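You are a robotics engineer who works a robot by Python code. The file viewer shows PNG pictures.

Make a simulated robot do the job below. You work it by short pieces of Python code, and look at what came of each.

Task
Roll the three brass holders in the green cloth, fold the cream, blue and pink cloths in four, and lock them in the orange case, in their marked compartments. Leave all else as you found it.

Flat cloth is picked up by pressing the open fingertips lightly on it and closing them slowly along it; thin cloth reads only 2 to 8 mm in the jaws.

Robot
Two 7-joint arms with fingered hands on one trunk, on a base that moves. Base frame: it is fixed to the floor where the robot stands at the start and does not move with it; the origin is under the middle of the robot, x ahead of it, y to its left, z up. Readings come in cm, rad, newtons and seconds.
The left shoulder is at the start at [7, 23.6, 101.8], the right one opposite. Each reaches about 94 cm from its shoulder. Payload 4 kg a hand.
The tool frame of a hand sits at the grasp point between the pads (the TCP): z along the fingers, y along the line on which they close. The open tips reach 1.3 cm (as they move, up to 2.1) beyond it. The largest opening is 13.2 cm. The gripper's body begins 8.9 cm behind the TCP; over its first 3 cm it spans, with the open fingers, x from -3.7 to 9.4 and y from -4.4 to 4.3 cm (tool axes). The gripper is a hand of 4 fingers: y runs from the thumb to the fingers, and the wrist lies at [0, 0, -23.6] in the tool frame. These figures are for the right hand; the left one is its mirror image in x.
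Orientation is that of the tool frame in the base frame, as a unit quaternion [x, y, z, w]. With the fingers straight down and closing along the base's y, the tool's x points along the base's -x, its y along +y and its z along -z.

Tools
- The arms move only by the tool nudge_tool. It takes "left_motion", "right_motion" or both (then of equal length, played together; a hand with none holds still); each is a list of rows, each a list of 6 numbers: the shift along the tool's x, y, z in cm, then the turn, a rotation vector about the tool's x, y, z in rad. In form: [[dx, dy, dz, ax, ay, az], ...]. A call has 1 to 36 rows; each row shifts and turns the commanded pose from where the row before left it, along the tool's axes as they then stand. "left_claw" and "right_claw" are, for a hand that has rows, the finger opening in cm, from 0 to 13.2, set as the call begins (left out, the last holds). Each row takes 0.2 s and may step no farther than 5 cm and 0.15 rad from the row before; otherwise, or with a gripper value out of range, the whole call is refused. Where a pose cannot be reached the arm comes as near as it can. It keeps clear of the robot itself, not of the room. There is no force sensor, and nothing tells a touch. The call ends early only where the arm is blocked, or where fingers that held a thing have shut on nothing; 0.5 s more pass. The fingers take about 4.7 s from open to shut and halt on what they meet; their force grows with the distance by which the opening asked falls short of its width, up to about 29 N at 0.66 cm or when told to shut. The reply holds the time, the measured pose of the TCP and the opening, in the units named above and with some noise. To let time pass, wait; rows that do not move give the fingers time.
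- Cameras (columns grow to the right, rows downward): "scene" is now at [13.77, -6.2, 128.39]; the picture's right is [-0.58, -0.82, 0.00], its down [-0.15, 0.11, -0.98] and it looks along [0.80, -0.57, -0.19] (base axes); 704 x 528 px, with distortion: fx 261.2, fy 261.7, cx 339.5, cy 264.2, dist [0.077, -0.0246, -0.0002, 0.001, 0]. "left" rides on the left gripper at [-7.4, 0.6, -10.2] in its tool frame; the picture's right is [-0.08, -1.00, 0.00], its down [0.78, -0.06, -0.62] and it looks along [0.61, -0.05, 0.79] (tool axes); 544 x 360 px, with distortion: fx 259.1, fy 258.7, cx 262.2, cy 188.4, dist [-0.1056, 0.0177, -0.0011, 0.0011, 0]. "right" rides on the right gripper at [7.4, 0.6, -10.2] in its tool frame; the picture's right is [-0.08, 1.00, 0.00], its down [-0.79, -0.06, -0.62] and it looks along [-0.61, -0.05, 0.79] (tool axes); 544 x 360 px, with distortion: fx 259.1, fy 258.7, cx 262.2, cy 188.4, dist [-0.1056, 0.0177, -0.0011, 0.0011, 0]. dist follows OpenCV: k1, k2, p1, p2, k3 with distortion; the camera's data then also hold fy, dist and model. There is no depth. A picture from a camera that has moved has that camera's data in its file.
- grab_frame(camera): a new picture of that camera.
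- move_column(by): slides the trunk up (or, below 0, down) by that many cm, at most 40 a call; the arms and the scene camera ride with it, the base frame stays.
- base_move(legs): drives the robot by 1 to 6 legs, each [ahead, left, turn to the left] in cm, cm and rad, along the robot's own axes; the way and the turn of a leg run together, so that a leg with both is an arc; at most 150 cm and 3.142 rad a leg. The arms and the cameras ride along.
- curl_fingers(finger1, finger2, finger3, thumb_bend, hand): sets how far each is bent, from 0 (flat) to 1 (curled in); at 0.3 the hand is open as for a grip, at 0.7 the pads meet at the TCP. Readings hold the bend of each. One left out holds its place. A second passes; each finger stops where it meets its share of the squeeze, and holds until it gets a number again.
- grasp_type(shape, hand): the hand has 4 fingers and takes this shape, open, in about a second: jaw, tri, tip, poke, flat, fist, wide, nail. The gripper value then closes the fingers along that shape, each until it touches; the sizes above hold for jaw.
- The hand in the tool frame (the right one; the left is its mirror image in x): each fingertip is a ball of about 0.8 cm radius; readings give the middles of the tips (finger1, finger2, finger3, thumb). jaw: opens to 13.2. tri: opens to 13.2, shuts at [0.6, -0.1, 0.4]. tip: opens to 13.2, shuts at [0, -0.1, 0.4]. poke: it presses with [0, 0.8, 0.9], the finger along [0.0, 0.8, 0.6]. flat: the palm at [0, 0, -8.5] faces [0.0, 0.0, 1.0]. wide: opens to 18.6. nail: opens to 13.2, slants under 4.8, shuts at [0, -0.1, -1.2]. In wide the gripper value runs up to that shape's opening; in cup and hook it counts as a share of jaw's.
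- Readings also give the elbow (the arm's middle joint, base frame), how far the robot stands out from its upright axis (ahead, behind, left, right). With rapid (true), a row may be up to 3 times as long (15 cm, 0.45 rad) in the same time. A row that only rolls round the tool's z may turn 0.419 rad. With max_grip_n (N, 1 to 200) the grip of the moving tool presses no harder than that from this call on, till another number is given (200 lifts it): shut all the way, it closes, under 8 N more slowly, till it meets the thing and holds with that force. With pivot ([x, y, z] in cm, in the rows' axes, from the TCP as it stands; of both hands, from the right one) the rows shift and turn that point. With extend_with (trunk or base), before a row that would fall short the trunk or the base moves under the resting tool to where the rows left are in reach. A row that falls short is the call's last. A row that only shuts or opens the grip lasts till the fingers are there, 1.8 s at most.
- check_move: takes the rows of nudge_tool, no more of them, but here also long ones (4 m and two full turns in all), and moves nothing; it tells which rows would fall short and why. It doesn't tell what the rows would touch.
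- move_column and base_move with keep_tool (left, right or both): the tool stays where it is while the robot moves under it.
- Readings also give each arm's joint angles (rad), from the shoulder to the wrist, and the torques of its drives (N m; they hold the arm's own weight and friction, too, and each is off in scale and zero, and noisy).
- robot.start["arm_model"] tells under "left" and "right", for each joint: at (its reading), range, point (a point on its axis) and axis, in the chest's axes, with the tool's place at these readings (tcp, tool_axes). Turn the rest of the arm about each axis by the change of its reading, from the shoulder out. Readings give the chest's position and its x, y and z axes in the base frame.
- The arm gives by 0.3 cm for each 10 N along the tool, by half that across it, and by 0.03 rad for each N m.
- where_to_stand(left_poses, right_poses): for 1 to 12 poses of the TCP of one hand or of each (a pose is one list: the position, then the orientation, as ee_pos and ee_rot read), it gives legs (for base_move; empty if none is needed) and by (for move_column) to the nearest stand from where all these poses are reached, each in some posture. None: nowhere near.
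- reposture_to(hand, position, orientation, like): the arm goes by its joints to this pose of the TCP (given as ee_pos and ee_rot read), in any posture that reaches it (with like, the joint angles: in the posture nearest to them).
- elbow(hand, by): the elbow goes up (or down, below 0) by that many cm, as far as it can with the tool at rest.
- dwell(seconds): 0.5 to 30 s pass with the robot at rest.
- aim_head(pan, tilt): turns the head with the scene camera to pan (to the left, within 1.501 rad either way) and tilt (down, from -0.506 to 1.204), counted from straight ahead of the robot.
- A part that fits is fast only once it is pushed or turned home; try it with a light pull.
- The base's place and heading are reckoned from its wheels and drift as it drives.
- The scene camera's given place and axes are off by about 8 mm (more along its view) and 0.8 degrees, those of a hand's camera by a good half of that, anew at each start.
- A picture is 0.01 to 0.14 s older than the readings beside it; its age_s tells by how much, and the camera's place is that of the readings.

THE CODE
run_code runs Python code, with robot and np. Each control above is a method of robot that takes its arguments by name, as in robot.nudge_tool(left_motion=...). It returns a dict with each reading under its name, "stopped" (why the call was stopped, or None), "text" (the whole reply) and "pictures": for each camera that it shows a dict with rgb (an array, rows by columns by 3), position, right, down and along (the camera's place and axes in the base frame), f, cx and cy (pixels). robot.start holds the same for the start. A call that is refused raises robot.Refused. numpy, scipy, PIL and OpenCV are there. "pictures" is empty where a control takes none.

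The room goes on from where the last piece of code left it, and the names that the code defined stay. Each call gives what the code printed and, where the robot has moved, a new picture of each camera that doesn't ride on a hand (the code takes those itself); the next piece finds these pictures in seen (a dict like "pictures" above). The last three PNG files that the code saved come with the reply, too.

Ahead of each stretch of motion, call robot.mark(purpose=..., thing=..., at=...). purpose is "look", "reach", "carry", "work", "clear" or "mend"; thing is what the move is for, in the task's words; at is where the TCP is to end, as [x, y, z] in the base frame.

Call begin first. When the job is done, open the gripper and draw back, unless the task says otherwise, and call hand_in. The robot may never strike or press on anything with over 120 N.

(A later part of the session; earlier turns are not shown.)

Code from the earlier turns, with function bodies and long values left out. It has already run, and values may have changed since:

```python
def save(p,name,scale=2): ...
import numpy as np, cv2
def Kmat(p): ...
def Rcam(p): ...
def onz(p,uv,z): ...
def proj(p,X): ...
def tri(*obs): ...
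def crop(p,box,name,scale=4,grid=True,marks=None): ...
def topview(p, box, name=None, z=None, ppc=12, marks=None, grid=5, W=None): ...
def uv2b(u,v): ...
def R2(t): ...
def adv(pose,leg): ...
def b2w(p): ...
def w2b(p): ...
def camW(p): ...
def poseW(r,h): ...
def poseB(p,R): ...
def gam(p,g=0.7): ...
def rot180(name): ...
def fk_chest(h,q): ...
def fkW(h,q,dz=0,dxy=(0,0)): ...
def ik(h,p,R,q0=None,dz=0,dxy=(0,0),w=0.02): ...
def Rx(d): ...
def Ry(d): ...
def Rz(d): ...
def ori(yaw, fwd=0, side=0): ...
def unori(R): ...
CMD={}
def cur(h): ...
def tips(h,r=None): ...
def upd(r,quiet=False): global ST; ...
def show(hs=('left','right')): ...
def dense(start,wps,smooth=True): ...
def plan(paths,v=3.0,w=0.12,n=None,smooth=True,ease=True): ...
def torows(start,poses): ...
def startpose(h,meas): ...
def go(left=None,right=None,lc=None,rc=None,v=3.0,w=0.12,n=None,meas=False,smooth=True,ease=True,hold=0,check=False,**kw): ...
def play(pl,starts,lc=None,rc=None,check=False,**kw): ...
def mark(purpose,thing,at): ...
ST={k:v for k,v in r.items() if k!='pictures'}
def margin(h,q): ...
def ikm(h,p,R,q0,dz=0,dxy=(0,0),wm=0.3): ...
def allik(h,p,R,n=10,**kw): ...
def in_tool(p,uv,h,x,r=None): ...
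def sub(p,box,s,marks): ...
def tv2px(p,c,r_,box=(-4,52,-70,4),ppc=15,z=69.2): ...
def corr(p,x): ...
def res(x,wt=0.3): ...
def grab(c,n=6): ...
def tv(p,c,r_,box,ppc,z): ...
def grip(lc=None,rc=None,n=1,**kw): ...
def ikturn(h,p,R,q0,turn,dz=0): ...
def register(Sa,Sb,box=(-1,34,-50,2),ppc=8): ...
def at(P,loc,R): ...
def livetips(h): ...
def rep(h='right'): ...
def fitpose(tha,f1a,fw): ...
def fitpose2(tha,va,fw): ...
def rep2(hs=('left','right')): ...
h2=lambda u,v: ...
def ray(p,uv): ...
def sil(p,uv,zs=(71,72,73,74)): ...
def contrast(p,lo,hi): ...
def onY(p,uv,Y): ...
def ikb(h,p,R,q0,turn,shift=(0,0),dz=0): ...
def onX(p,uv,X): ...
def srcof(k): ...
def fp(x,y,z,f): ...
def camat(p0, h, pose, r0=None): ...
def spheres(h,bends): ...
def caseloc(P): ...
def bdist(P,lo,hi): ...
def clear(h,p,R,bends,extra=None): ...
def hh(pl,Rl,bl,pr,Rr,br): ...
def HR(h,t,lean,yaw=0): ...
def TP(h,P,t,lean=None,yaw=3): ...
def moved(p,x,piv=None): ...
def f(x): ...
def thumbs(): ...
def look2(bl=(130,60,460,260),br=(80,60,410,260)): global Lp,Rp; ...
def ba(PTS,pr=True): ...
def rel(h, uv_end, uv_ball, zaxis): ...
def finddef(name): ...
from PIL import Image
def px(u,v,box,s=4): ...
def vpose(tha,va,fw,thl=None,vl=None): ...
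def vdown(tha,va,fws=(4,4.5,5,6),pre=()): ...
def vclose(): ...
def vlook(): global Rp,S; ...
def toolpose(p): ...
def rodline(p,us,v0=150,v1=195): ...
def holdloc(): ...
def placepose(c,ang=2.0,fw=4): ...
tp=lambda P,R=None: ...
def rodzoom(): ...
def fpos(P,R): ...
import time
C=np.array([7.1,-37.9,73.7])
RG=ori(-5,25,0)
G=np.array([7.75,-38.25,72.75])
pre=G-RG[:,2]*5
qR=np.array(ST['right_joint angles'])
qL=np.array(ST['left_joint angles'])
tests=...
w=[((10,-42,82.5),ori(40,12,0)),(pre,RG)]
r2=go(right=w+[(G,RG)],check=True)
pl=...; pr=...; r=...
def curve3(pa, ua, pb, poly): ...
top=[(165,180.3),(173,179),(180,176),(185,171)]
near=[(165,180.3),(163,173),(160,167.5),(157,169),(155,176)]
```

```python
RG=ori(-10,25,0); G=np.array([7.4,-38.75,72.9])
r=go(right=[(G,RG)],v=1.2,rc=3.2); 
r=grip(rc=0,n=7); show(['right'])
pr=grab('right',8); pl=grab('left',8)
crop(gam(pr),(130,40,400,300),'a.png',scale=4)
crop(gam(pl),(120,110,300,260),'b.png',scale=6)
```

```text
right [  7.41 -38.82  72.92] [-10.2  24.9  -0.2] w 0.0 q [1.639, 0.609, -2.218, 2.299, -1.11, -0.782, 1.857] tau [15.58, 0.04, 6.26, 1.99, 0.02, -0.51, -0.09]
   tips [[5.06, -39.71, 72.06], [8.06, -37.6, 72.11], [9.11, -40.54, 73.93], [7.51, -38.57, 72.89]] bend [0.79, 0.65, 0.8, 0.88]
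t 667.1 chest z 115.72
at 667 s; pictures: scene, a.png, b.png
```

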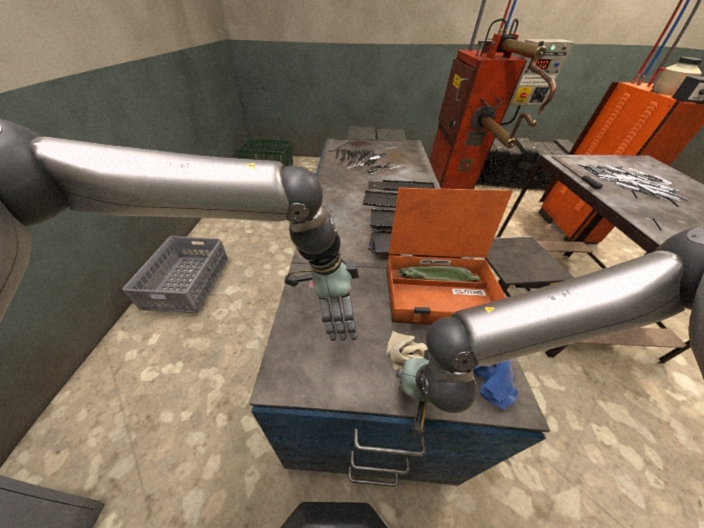

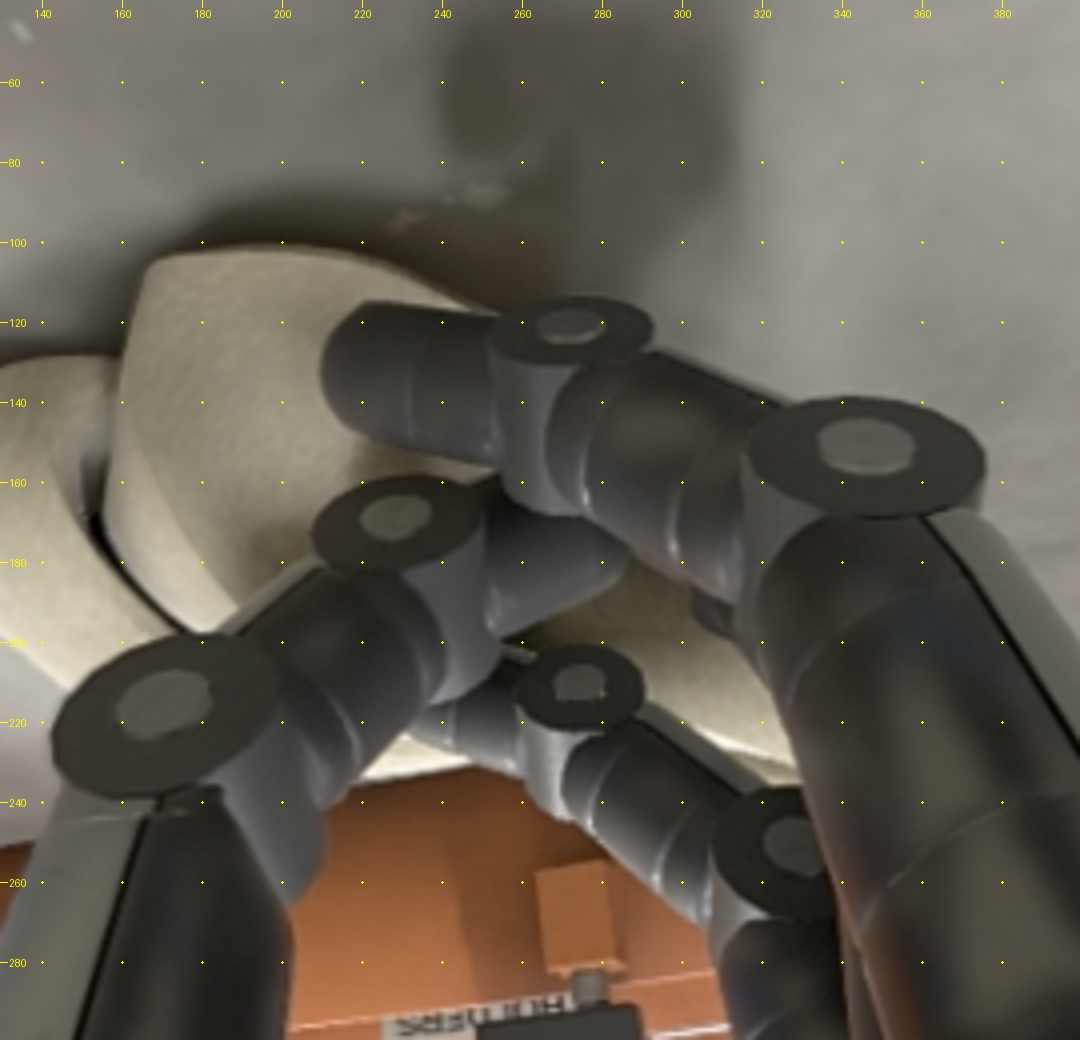

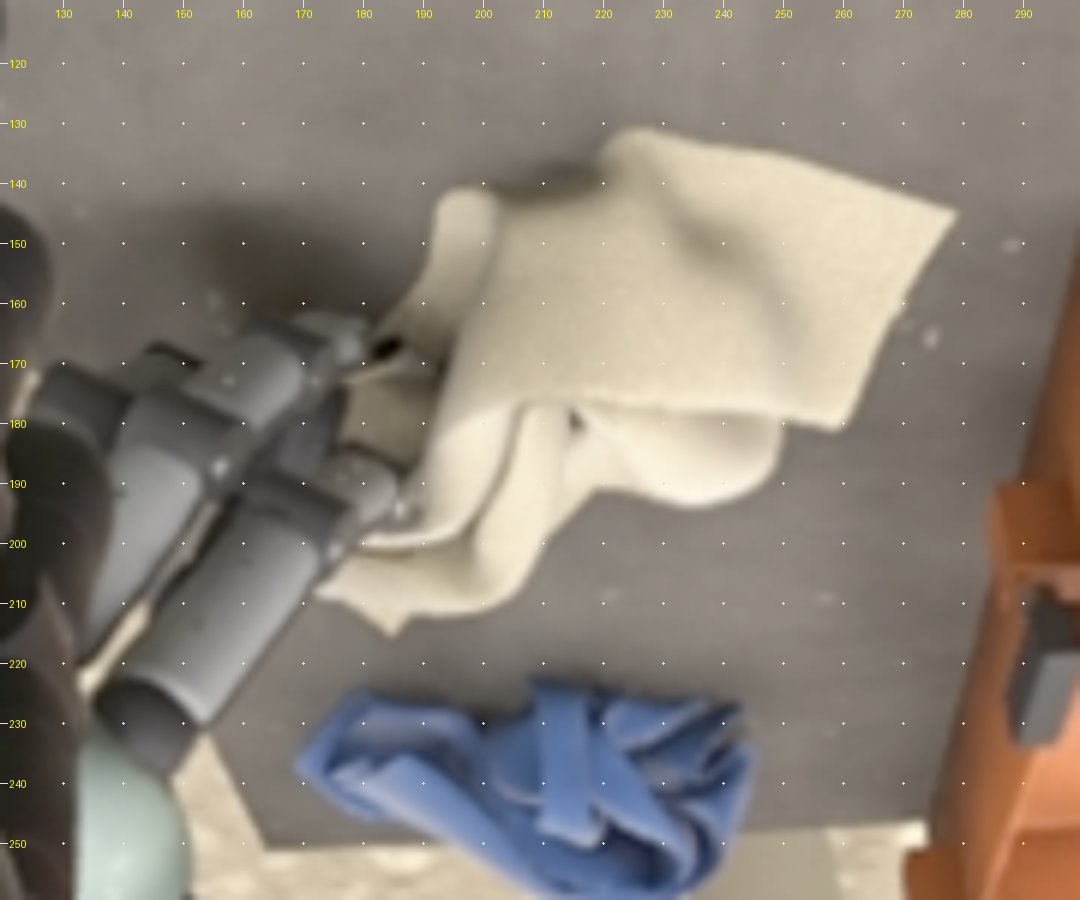

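```python
R_=[((8.5,-38.5,80),ori(5,20,0)),((12,-34,93),ori(55,8,8)),((15,-28,104.5),ori(90,0,15))]
L=[((16,-16,88),ori(90,4,-28)),((15.5,-8,87),ori(90,0,-48)),((15,-5,85),ori(90,0,-60))]
r=go(left=L,right=R_,v=2.6,check=True)
if 'every row' in r['text']:
    mark('carry','cream cloth',R_[-1][0])
    r=go(left=L,right=R_,v=2.6,lc=7,hold=3); show()
    pr=grab('right',6); pl=grab('left',6); ps=grab('scene',6)
    crop(gam(ps),(270,200,470,420),'a.png',scale=5); save(gam(pl),'b.png'); save(gam(pr),'c.png')
```

```text
17 rows: every row is in reach
left fingertips at the last pose, as now bent (base frame): [[47.6, -31.7, 82.7], [48.6, -32.1, 84.8], [49.7, -32.6, 86.8], [54.5, -18.4, 84.9]]
right fingertips at the last pose, as now bent (base frame): [[74.8, -34.1, 104.1], [71.4, -35.5, 103.5], [70.7, -32.3, 105.3], [72.0, -34.8, 104.5]]
left [15.   -5.06 85.09] [ 89.9   0.1 -60.1] w 6.94 q [1.475, 1.028, -1.845, 1.655, -0.536, 0.771, -0.764] tau [17.32, 0.2, 10.15, 0.15, 1.31, 0.53, 0.09]
   tips [[10.64, -4.33, 82.88], [10.74, -5.49, 84.8], [10.77, -6.57, 86.72], [19.47, -5.44, 84.92]] bend [0.49, 0.49, 0.49, 0.49]
right [ 14.94 -27.95 104.51] [89.8  0.2 14.8] w 0.0 q [2.234, 0.564, -1.883, 1.833, -1.189, 0.597, -0.127] tau [17.0, -1.22, 8.38, -3.74, 0.52, 0.05, -0.13]
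   tips [[16.24, -30.23, 104.13], [13.45, -27.63, 103.44], [16.29, -25.84, 105.27], [14.2, -28.03, 104.69]] bend [0.79, 0.64, 0.8, 0.93]
t 672.2 chest z 115.82
at 674 s; pictures: scene, a.png, b.png, c.png
```

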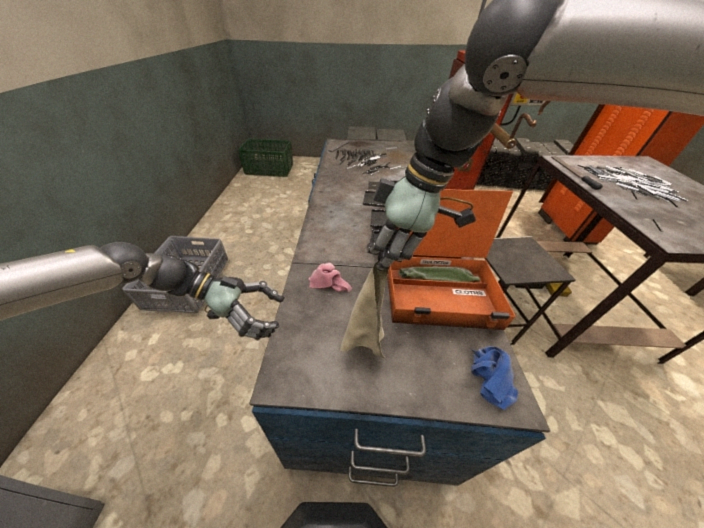

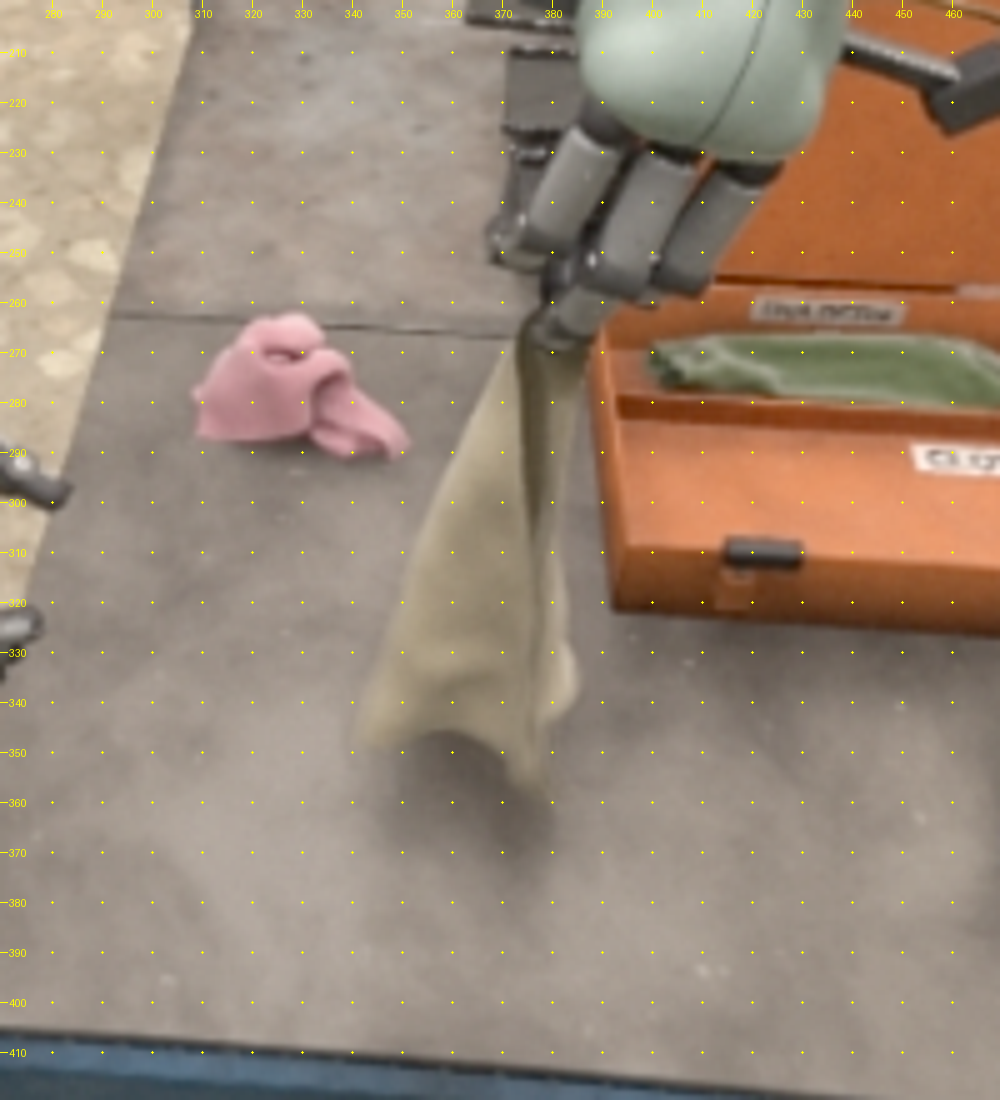

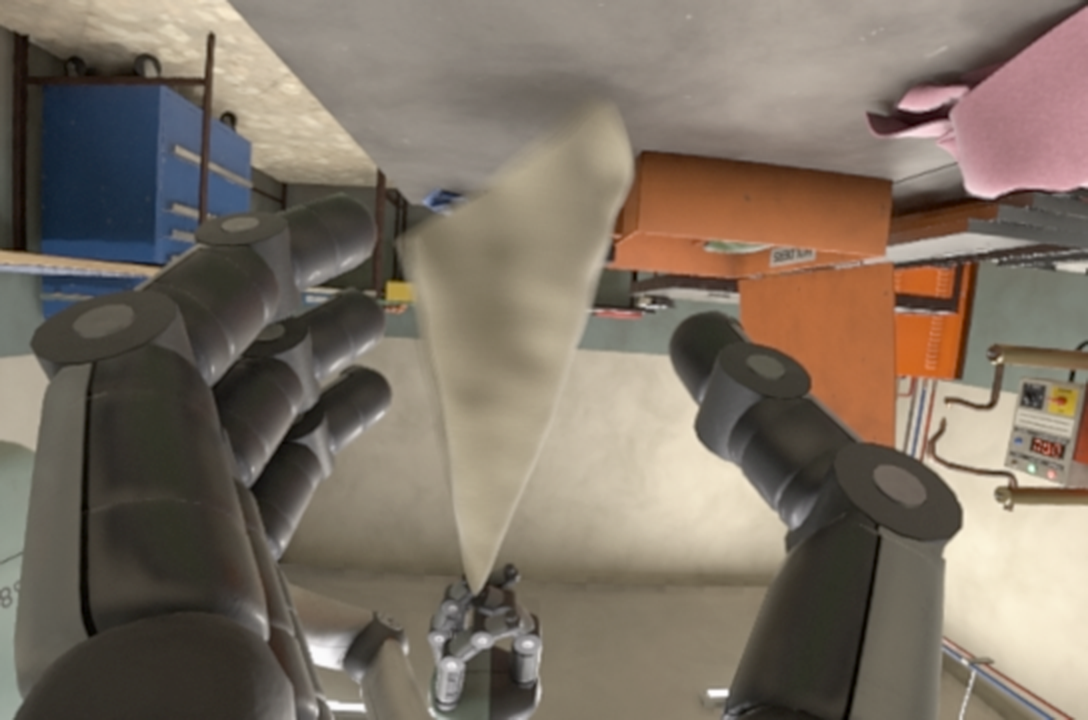

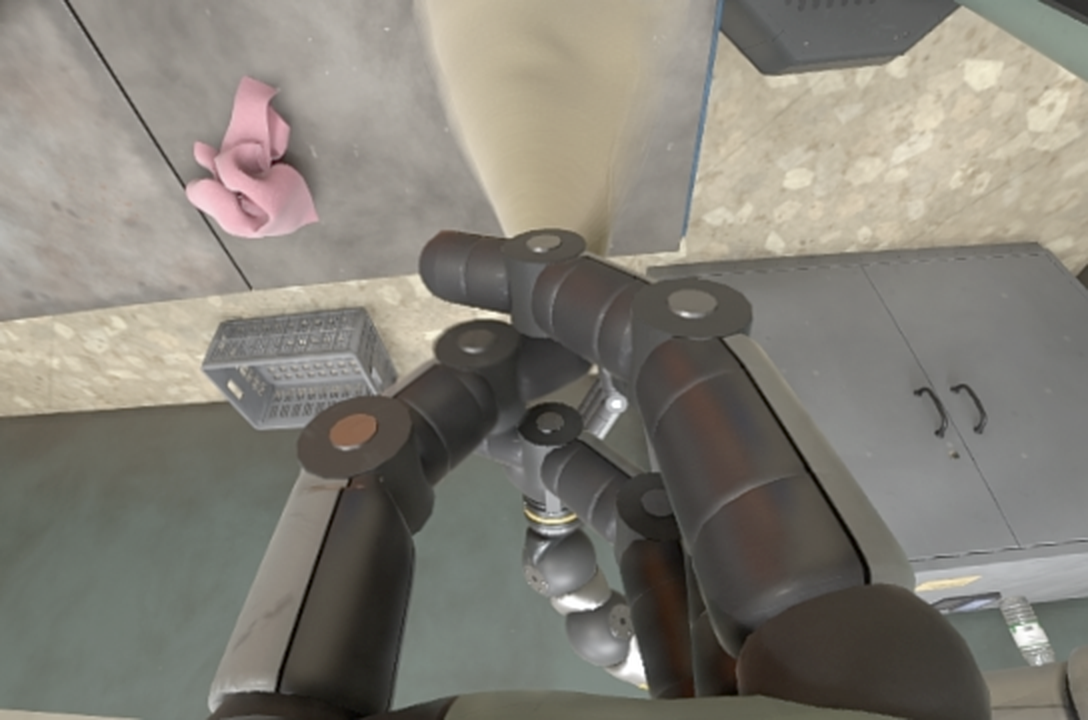

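```python
pl=grab('left',2); ps=grab('scene',3); pr=grab('right',2)
crop(gam(ps),(320,240,420,380),'a.png',scale=8); crop(gam(pl),(170,30,350,320),'b.png',scale=4); save(gam(pr),'c.png')
print(livetips('right').round(2).tolist())
```

```text
[[16.34, -30.24, 104.1], [13.47, -27.68, 103.4], [16.33, -25.76, 105.3], [14.07, -28.07, 104.7]]
at 676 s; pictures: scene, a.png, b.png, c.png
```

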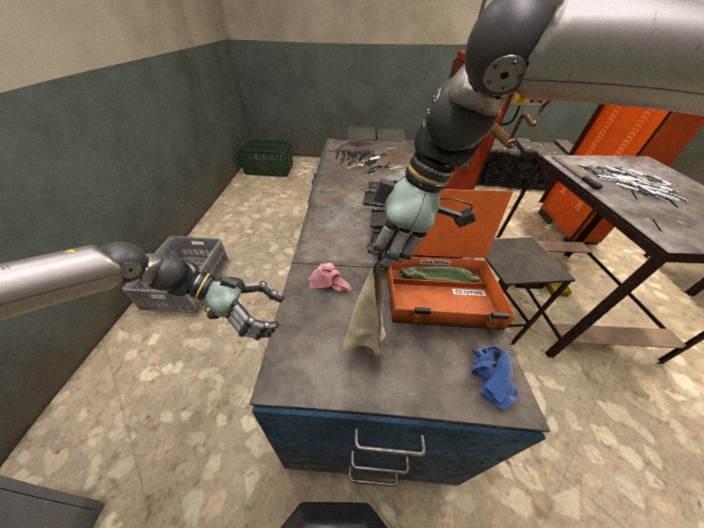

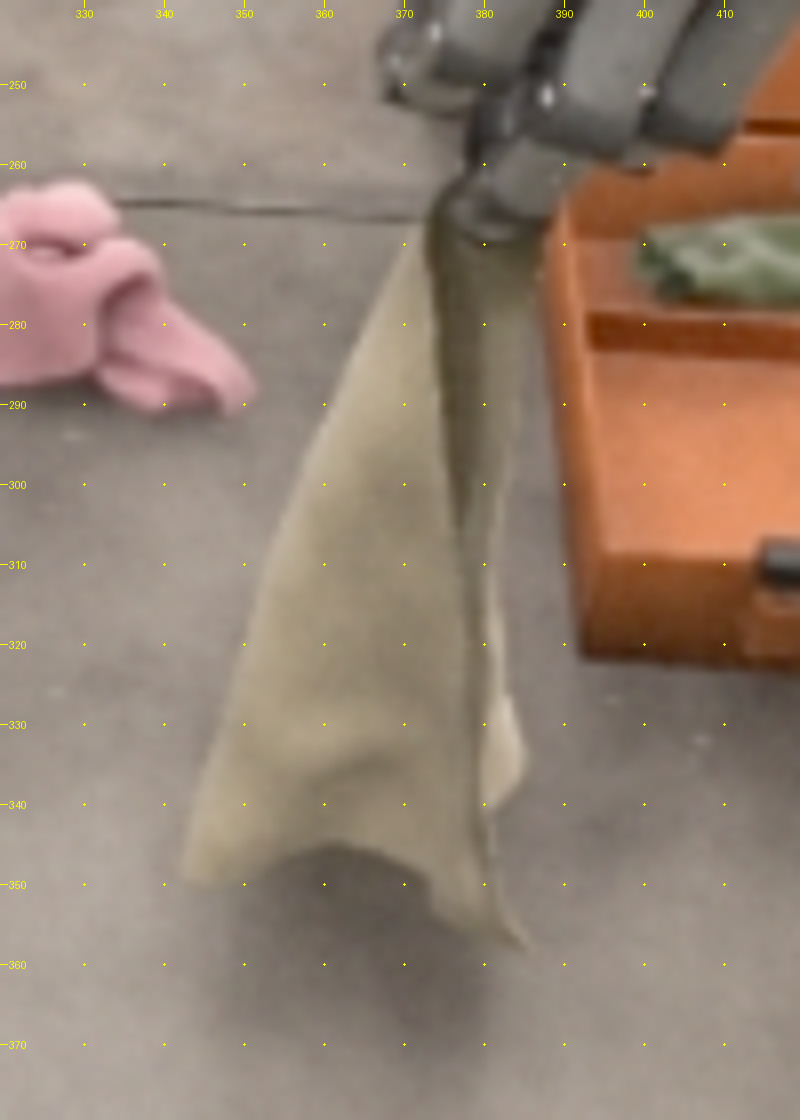

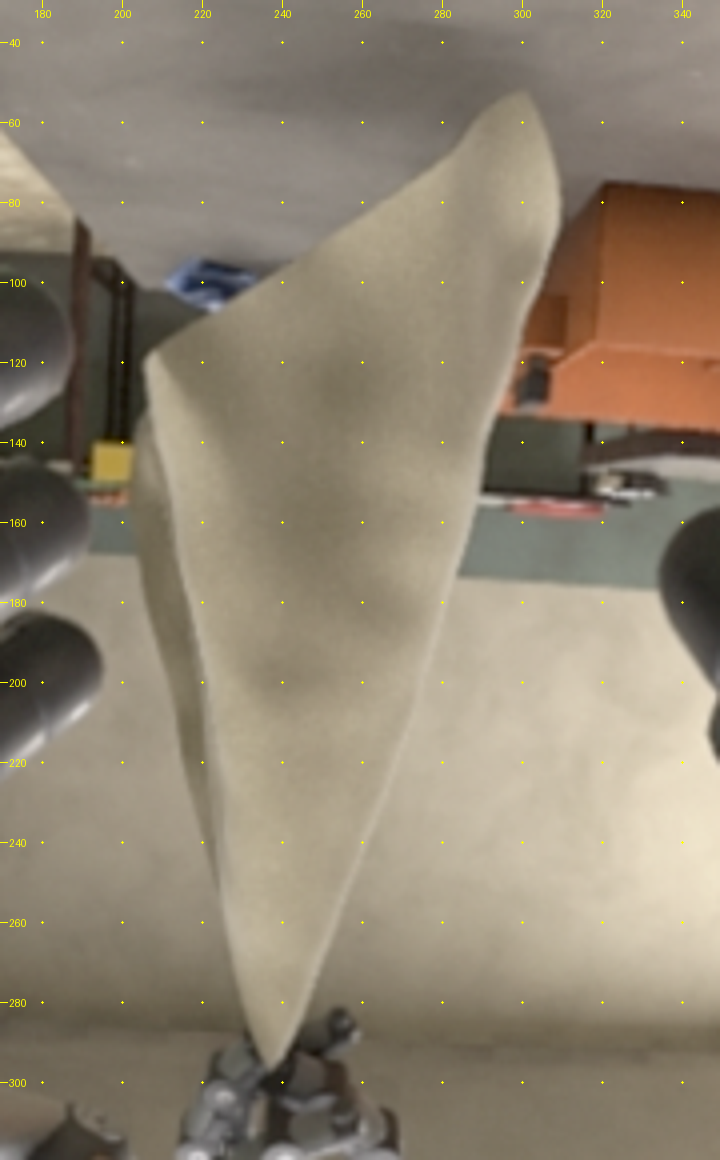

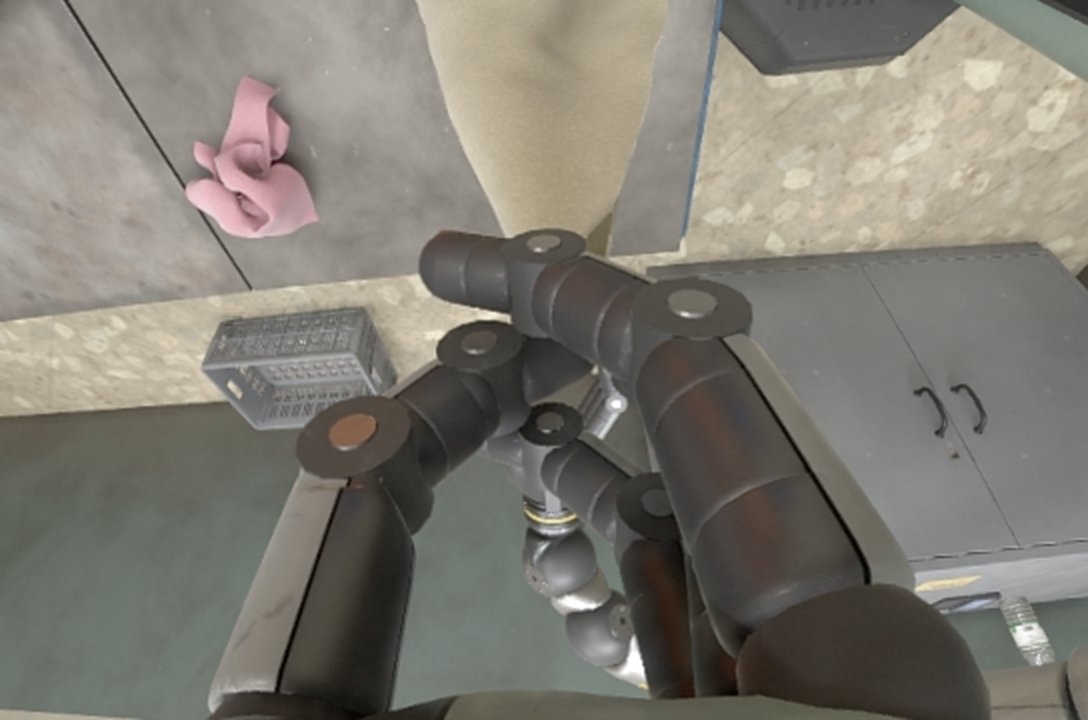

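```python
for a in [(207,118),(300,52),(205,133)]:
    for b in [(385.5,358.5),(343,349),(374,354),(385,335)]:
        X,e=tri((pl,a),(ps,b)); 
        if max(e)<12: print(a,b,X,e,np.linalg.norm(X-cur('right')[0]).round(1))
seq=[]
for i in range(8):
    a=grab('left',1); b=grab('scene',1); seq.append((a,b))
im=np.concatenate([np.concatenate([cv2.resize(gam(a)['rgb'][30:310,180:330],(180,336)) for a,b in seq],1),np.concatenate([cv2.resize(gam(b)['rgb'][250:375,333:400],(180,336),interpolation=cv2.INTER_CUBIC) for a,b in seq],1)],0)
Image.fromarray(im).save('a.png')
```

```text
(207, 118) (385.5, 358.5) [  7.89 -31.51  79.64] [2.8, 1.9] 26.1
(207, 118) (343, 349) [  9.23 -21.89  80.61] [0.1, 0.1] 25.3
(207, 118) (374, 354) [  8.43 -28.89  80.  ] [3.7, 2.3] 25.4
(300, 52) (385, 335) [ 21.04 -33.56  68.29] [2.5, 1.3] 37.2
(205, 133) (385.5, 358.5) [  7.35 -31.33  81.61] [0.3, 0.2] 24.4
(205, 133) (343, 349) [  8.79 -21.98  82.09] [3.1, 1.6] 24.0
(205, 133) (374, 354) [  7.91 -28.8   81.84] [0.5, 0.3] 23.8
at 676 s; pictures: a.png
```

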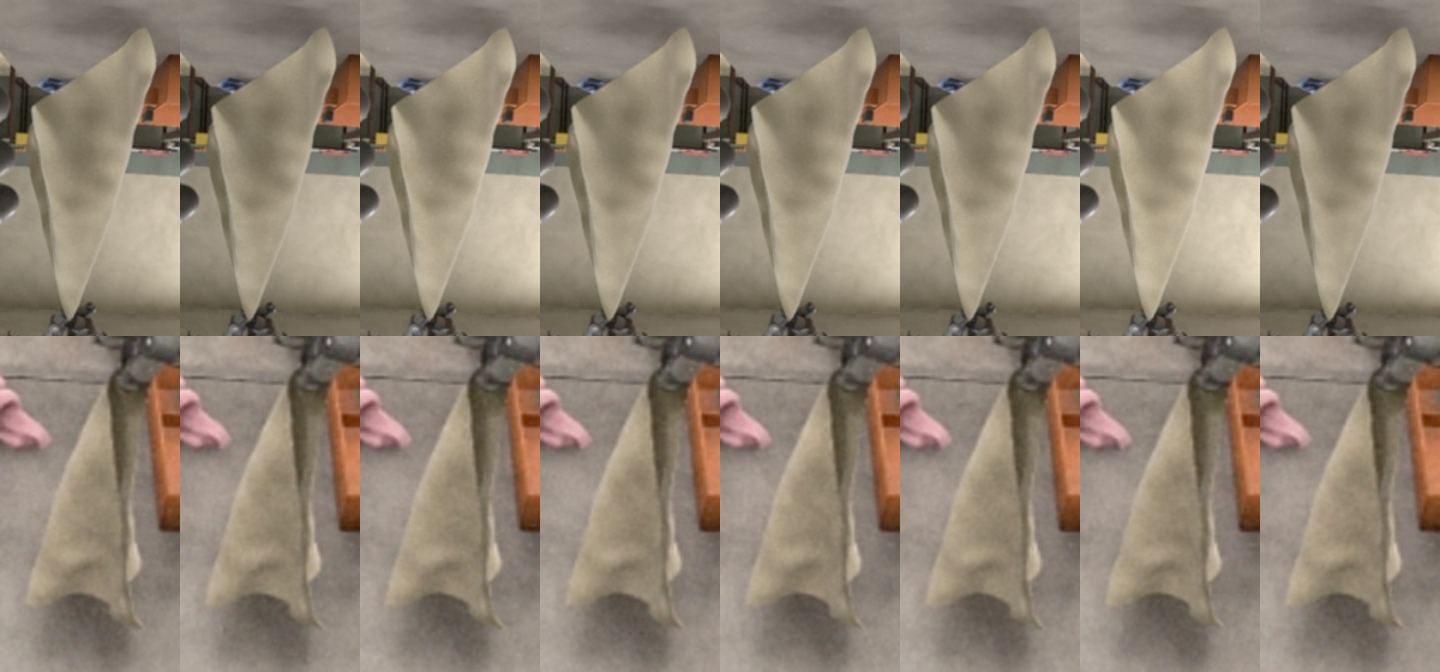

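```python
pl=grab('left',8); ps=grab('scene',12)
crop(contrast(ps,20,150),(330,300,400,370),'a.png',scale=14); crop(contrast(pl,40,170),(190,40,320,200),'b.png',scale=7)
for u in [(213,114),(220,109),(230,102),(240,96),(260,83),(283,68),(300,52)]:
    o,d=ray(pl,u); print(u,[(Y,proj(ps,onY(pl,u,Y))[0].round(0).tolist()) for Y in (-20,-23,-26,-29,-32)], onY(pl,u,-26).round(1))
```

```text
(213, 114) [(-20, [335.0, 345.0]), (-23, [348.0, 349.0]), (-26, [361.0, 353.0]), (-29, [374.0, 357.0]), (-32, [387.0, 361.0])] [  9.2 -26.   79.6]
(220, 109) [(-20, [335.0, 344.0]), (-23, [348.0, 347.0]), (-26, [361.0, 351.0]), (-29, [373.0, 354.0]), (-32, [386.0, 358.0])] [ 10.1 -26.   78.9]
(230, 102) [(-20, [336.0, 342.0]), (-23, [348.0, 345.0]), (-26, [360.0, 348.0]), (-29, [373.0, 352.0]), (-32, [385.0, 355.0])] [ 11.3 -26.   77.9]
(240, 96) [(-20, [336.0, 339.0]), (-23, [348.0, 342.0]), (-26, [360.0, 345.0]), (-29, [372.0, 348.0]), (-32, [384.0, 351.0])] [ 12.5 -26.   77.1]
(260, 83) [(-20, [337.0, 336.0]), (-23, [348.0, 338.0]), (-26, [360.0, 341.0]), (-29, [371.0, 343.0]), (-32, [383.0, 345.0])] [ 14.8 -26.   75.3]
(283, 68) [(-20, [338.0, 332.0]), (-23, [349.0, 334.0]), (-26, [360.0, 335.0]), (-29, [370.0, 337.0]), (-32, [381.0, 339.0])] [ 17.6 -26.   73.2]
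(300, 52) [(-20, [338.0, 330.0]), (-23, [349.0, 332.0]), (-26, [359.0, 333.0]), (-29, [370.0, 335.0]), (-32, [380.0, 337.0])] [ 19.6 -26.   71.1]
at 676 s; pictures: a.png, b.png
```

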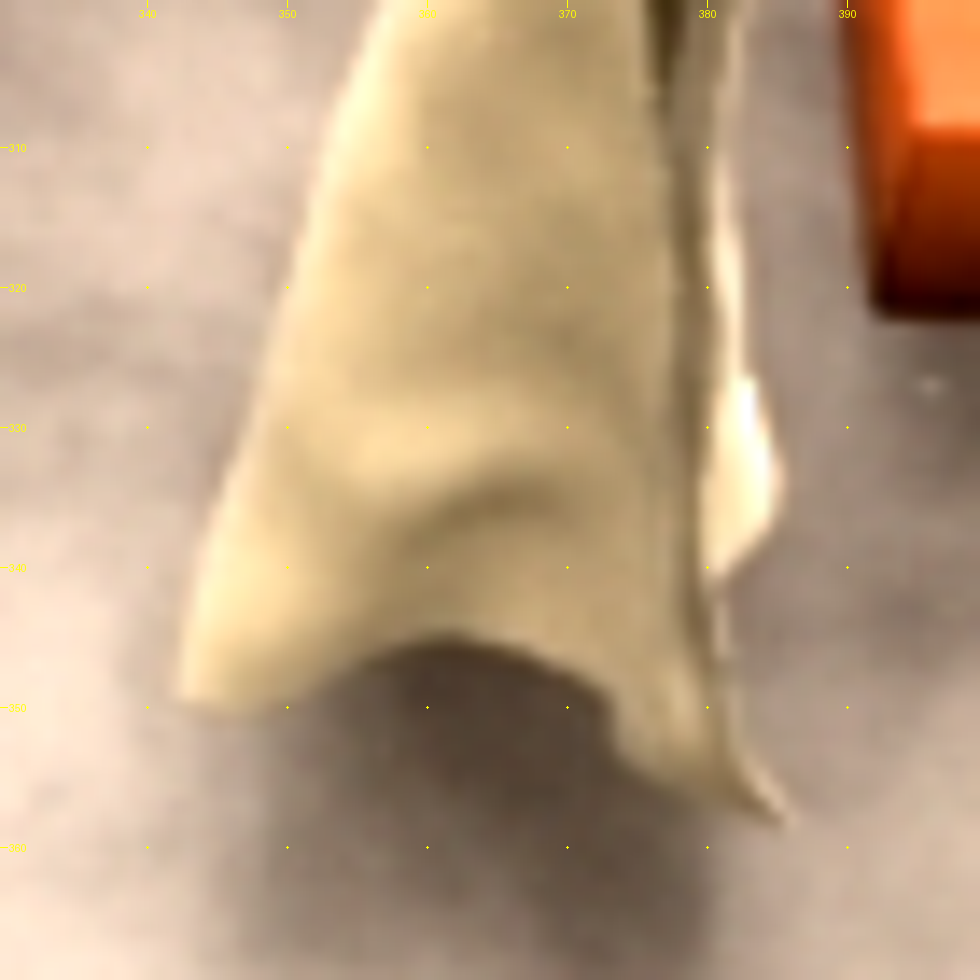

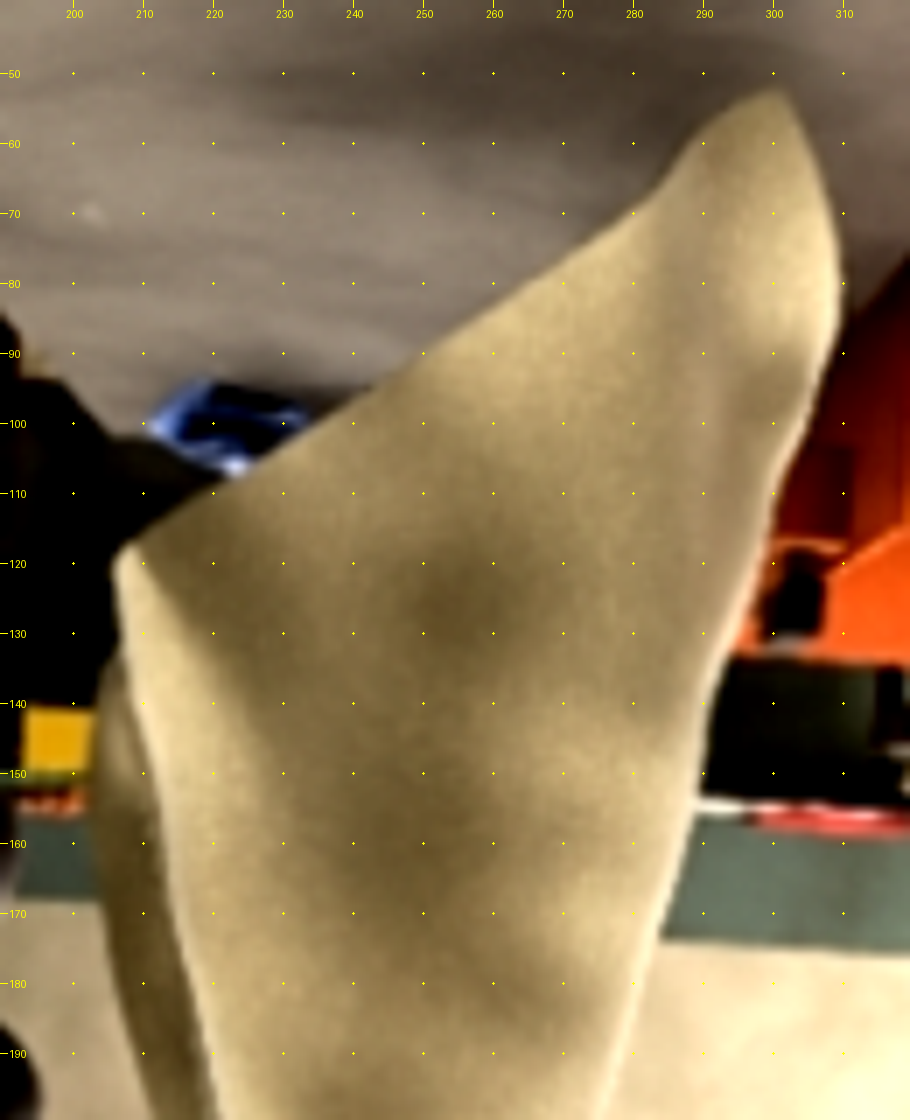

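```python
ps=grab('scene',24); pr=grab('right',8)
crop(contrast(ps,10,130),(335,250,405,365),'a.png',scale=10); crop(contrast(pr,40,180),(190,0,360,150),'b.png',scale=7)
for X in [(7.35,-31.3,81.6),(9.2,-21.9,80.6),(20,-27,71)]:
    P=np.array([13.9,-27.8,104.1]); print(X,[proj(pr,P+(np.array(X)-P)*t)[0].round(0).tolist() for t in (0.2,0.4,0.6,0.8,1)])
```

```text
(7.35, -31.3, 81.6) [[300.0, 100.0], [312.0, 52.0], [321.0, 17.0], [327.0, -10.0], [333.0, -32.0]]
(9.2, -21.9, 80.6) [[293.0, 124.0], [299.0, 97.0], [303.0, 79.0], [306.0, 66.0], [308.0, 56.0]]
(20, -27, 71) [[258.0, 96.0], [243.0, 54.0], [234.0, 28.0], [227.0, 10.0], [222.0, -4.0]]
at 676 s; pictures: a.png, b.png
```

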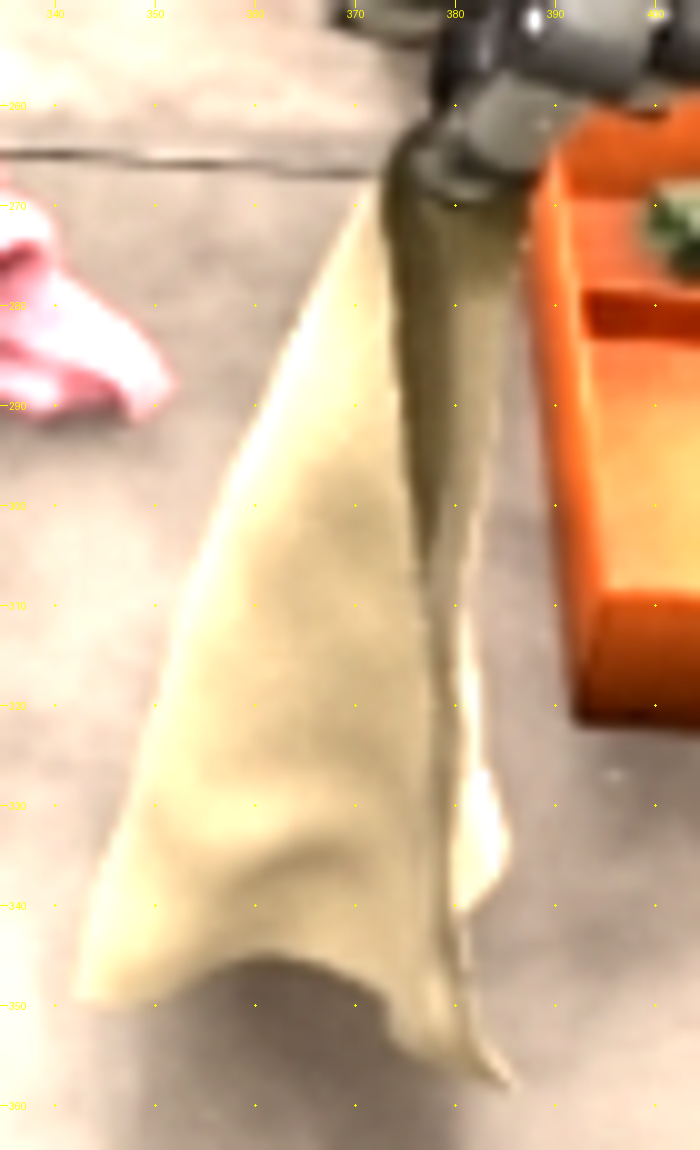

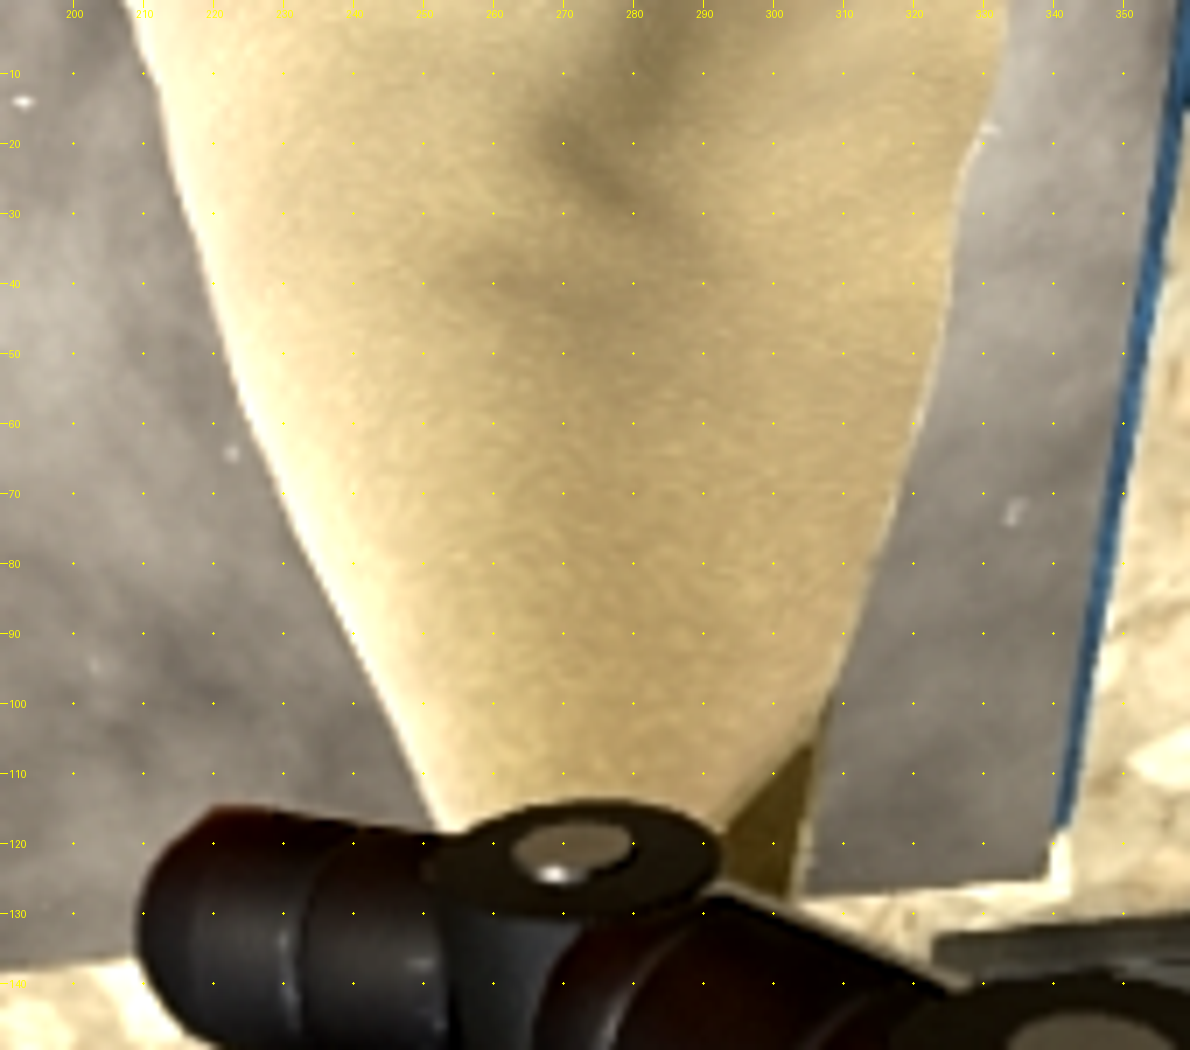

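```python
R_=[((17,-27,108.5),ori(15,0,8))]
r=go(right=R_,w=0.1,check=True)
if 'every row' in r['text']:
    mark('work','cream cloth',R_[-1][0])
    r=go(right=R_,w=0.1,hold=4); show(['right'])
```

```text
15 rows: every row is in reach
right fingertips at the last pose, as now bent (base frame): [[73.0, -34.6, 108.4], [70.4, -31.9, 107.6], [73.8, -30.1, 108.6], [71.2, -32.0, 108.8]]
right [ 17.   -26.96 108.49] [15.1  0.2  7.6] w 0.0 q [2.368, 0.356, -2.009, 1.628, -1.246, 0.757, 1.089] tau [18.24, -0.17, 6.65, -5.07, 0.18, 0.15, -0.14]
   tips [[15.12, -28.84, 108.44], [16.54, -25.35, 107.64], [19.51, -27.7, 108.59], [16.72, -26.15, 108.89]] bend [0.79, 0.63, 0.8, 0.95]
t 680.4 chest z 115.78
at 680 s; pictures: scene
```

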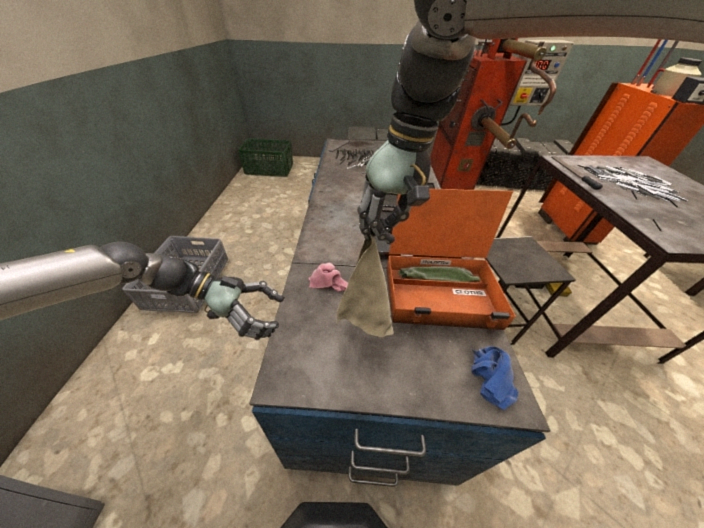

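```python
time.sleep(2)
pl=grab('left',4); ps=grab('scene',8); pr=grab('right',3)
crop(gam(ps),(310,230,430,380),'a.png',scale=8); crop(gam(pl),(170,30,370,320),'b.png',scale=4); save(gam(pr),'c.png')
```

```text
at 680 s; pictures: a.png, b.png, c.png
```

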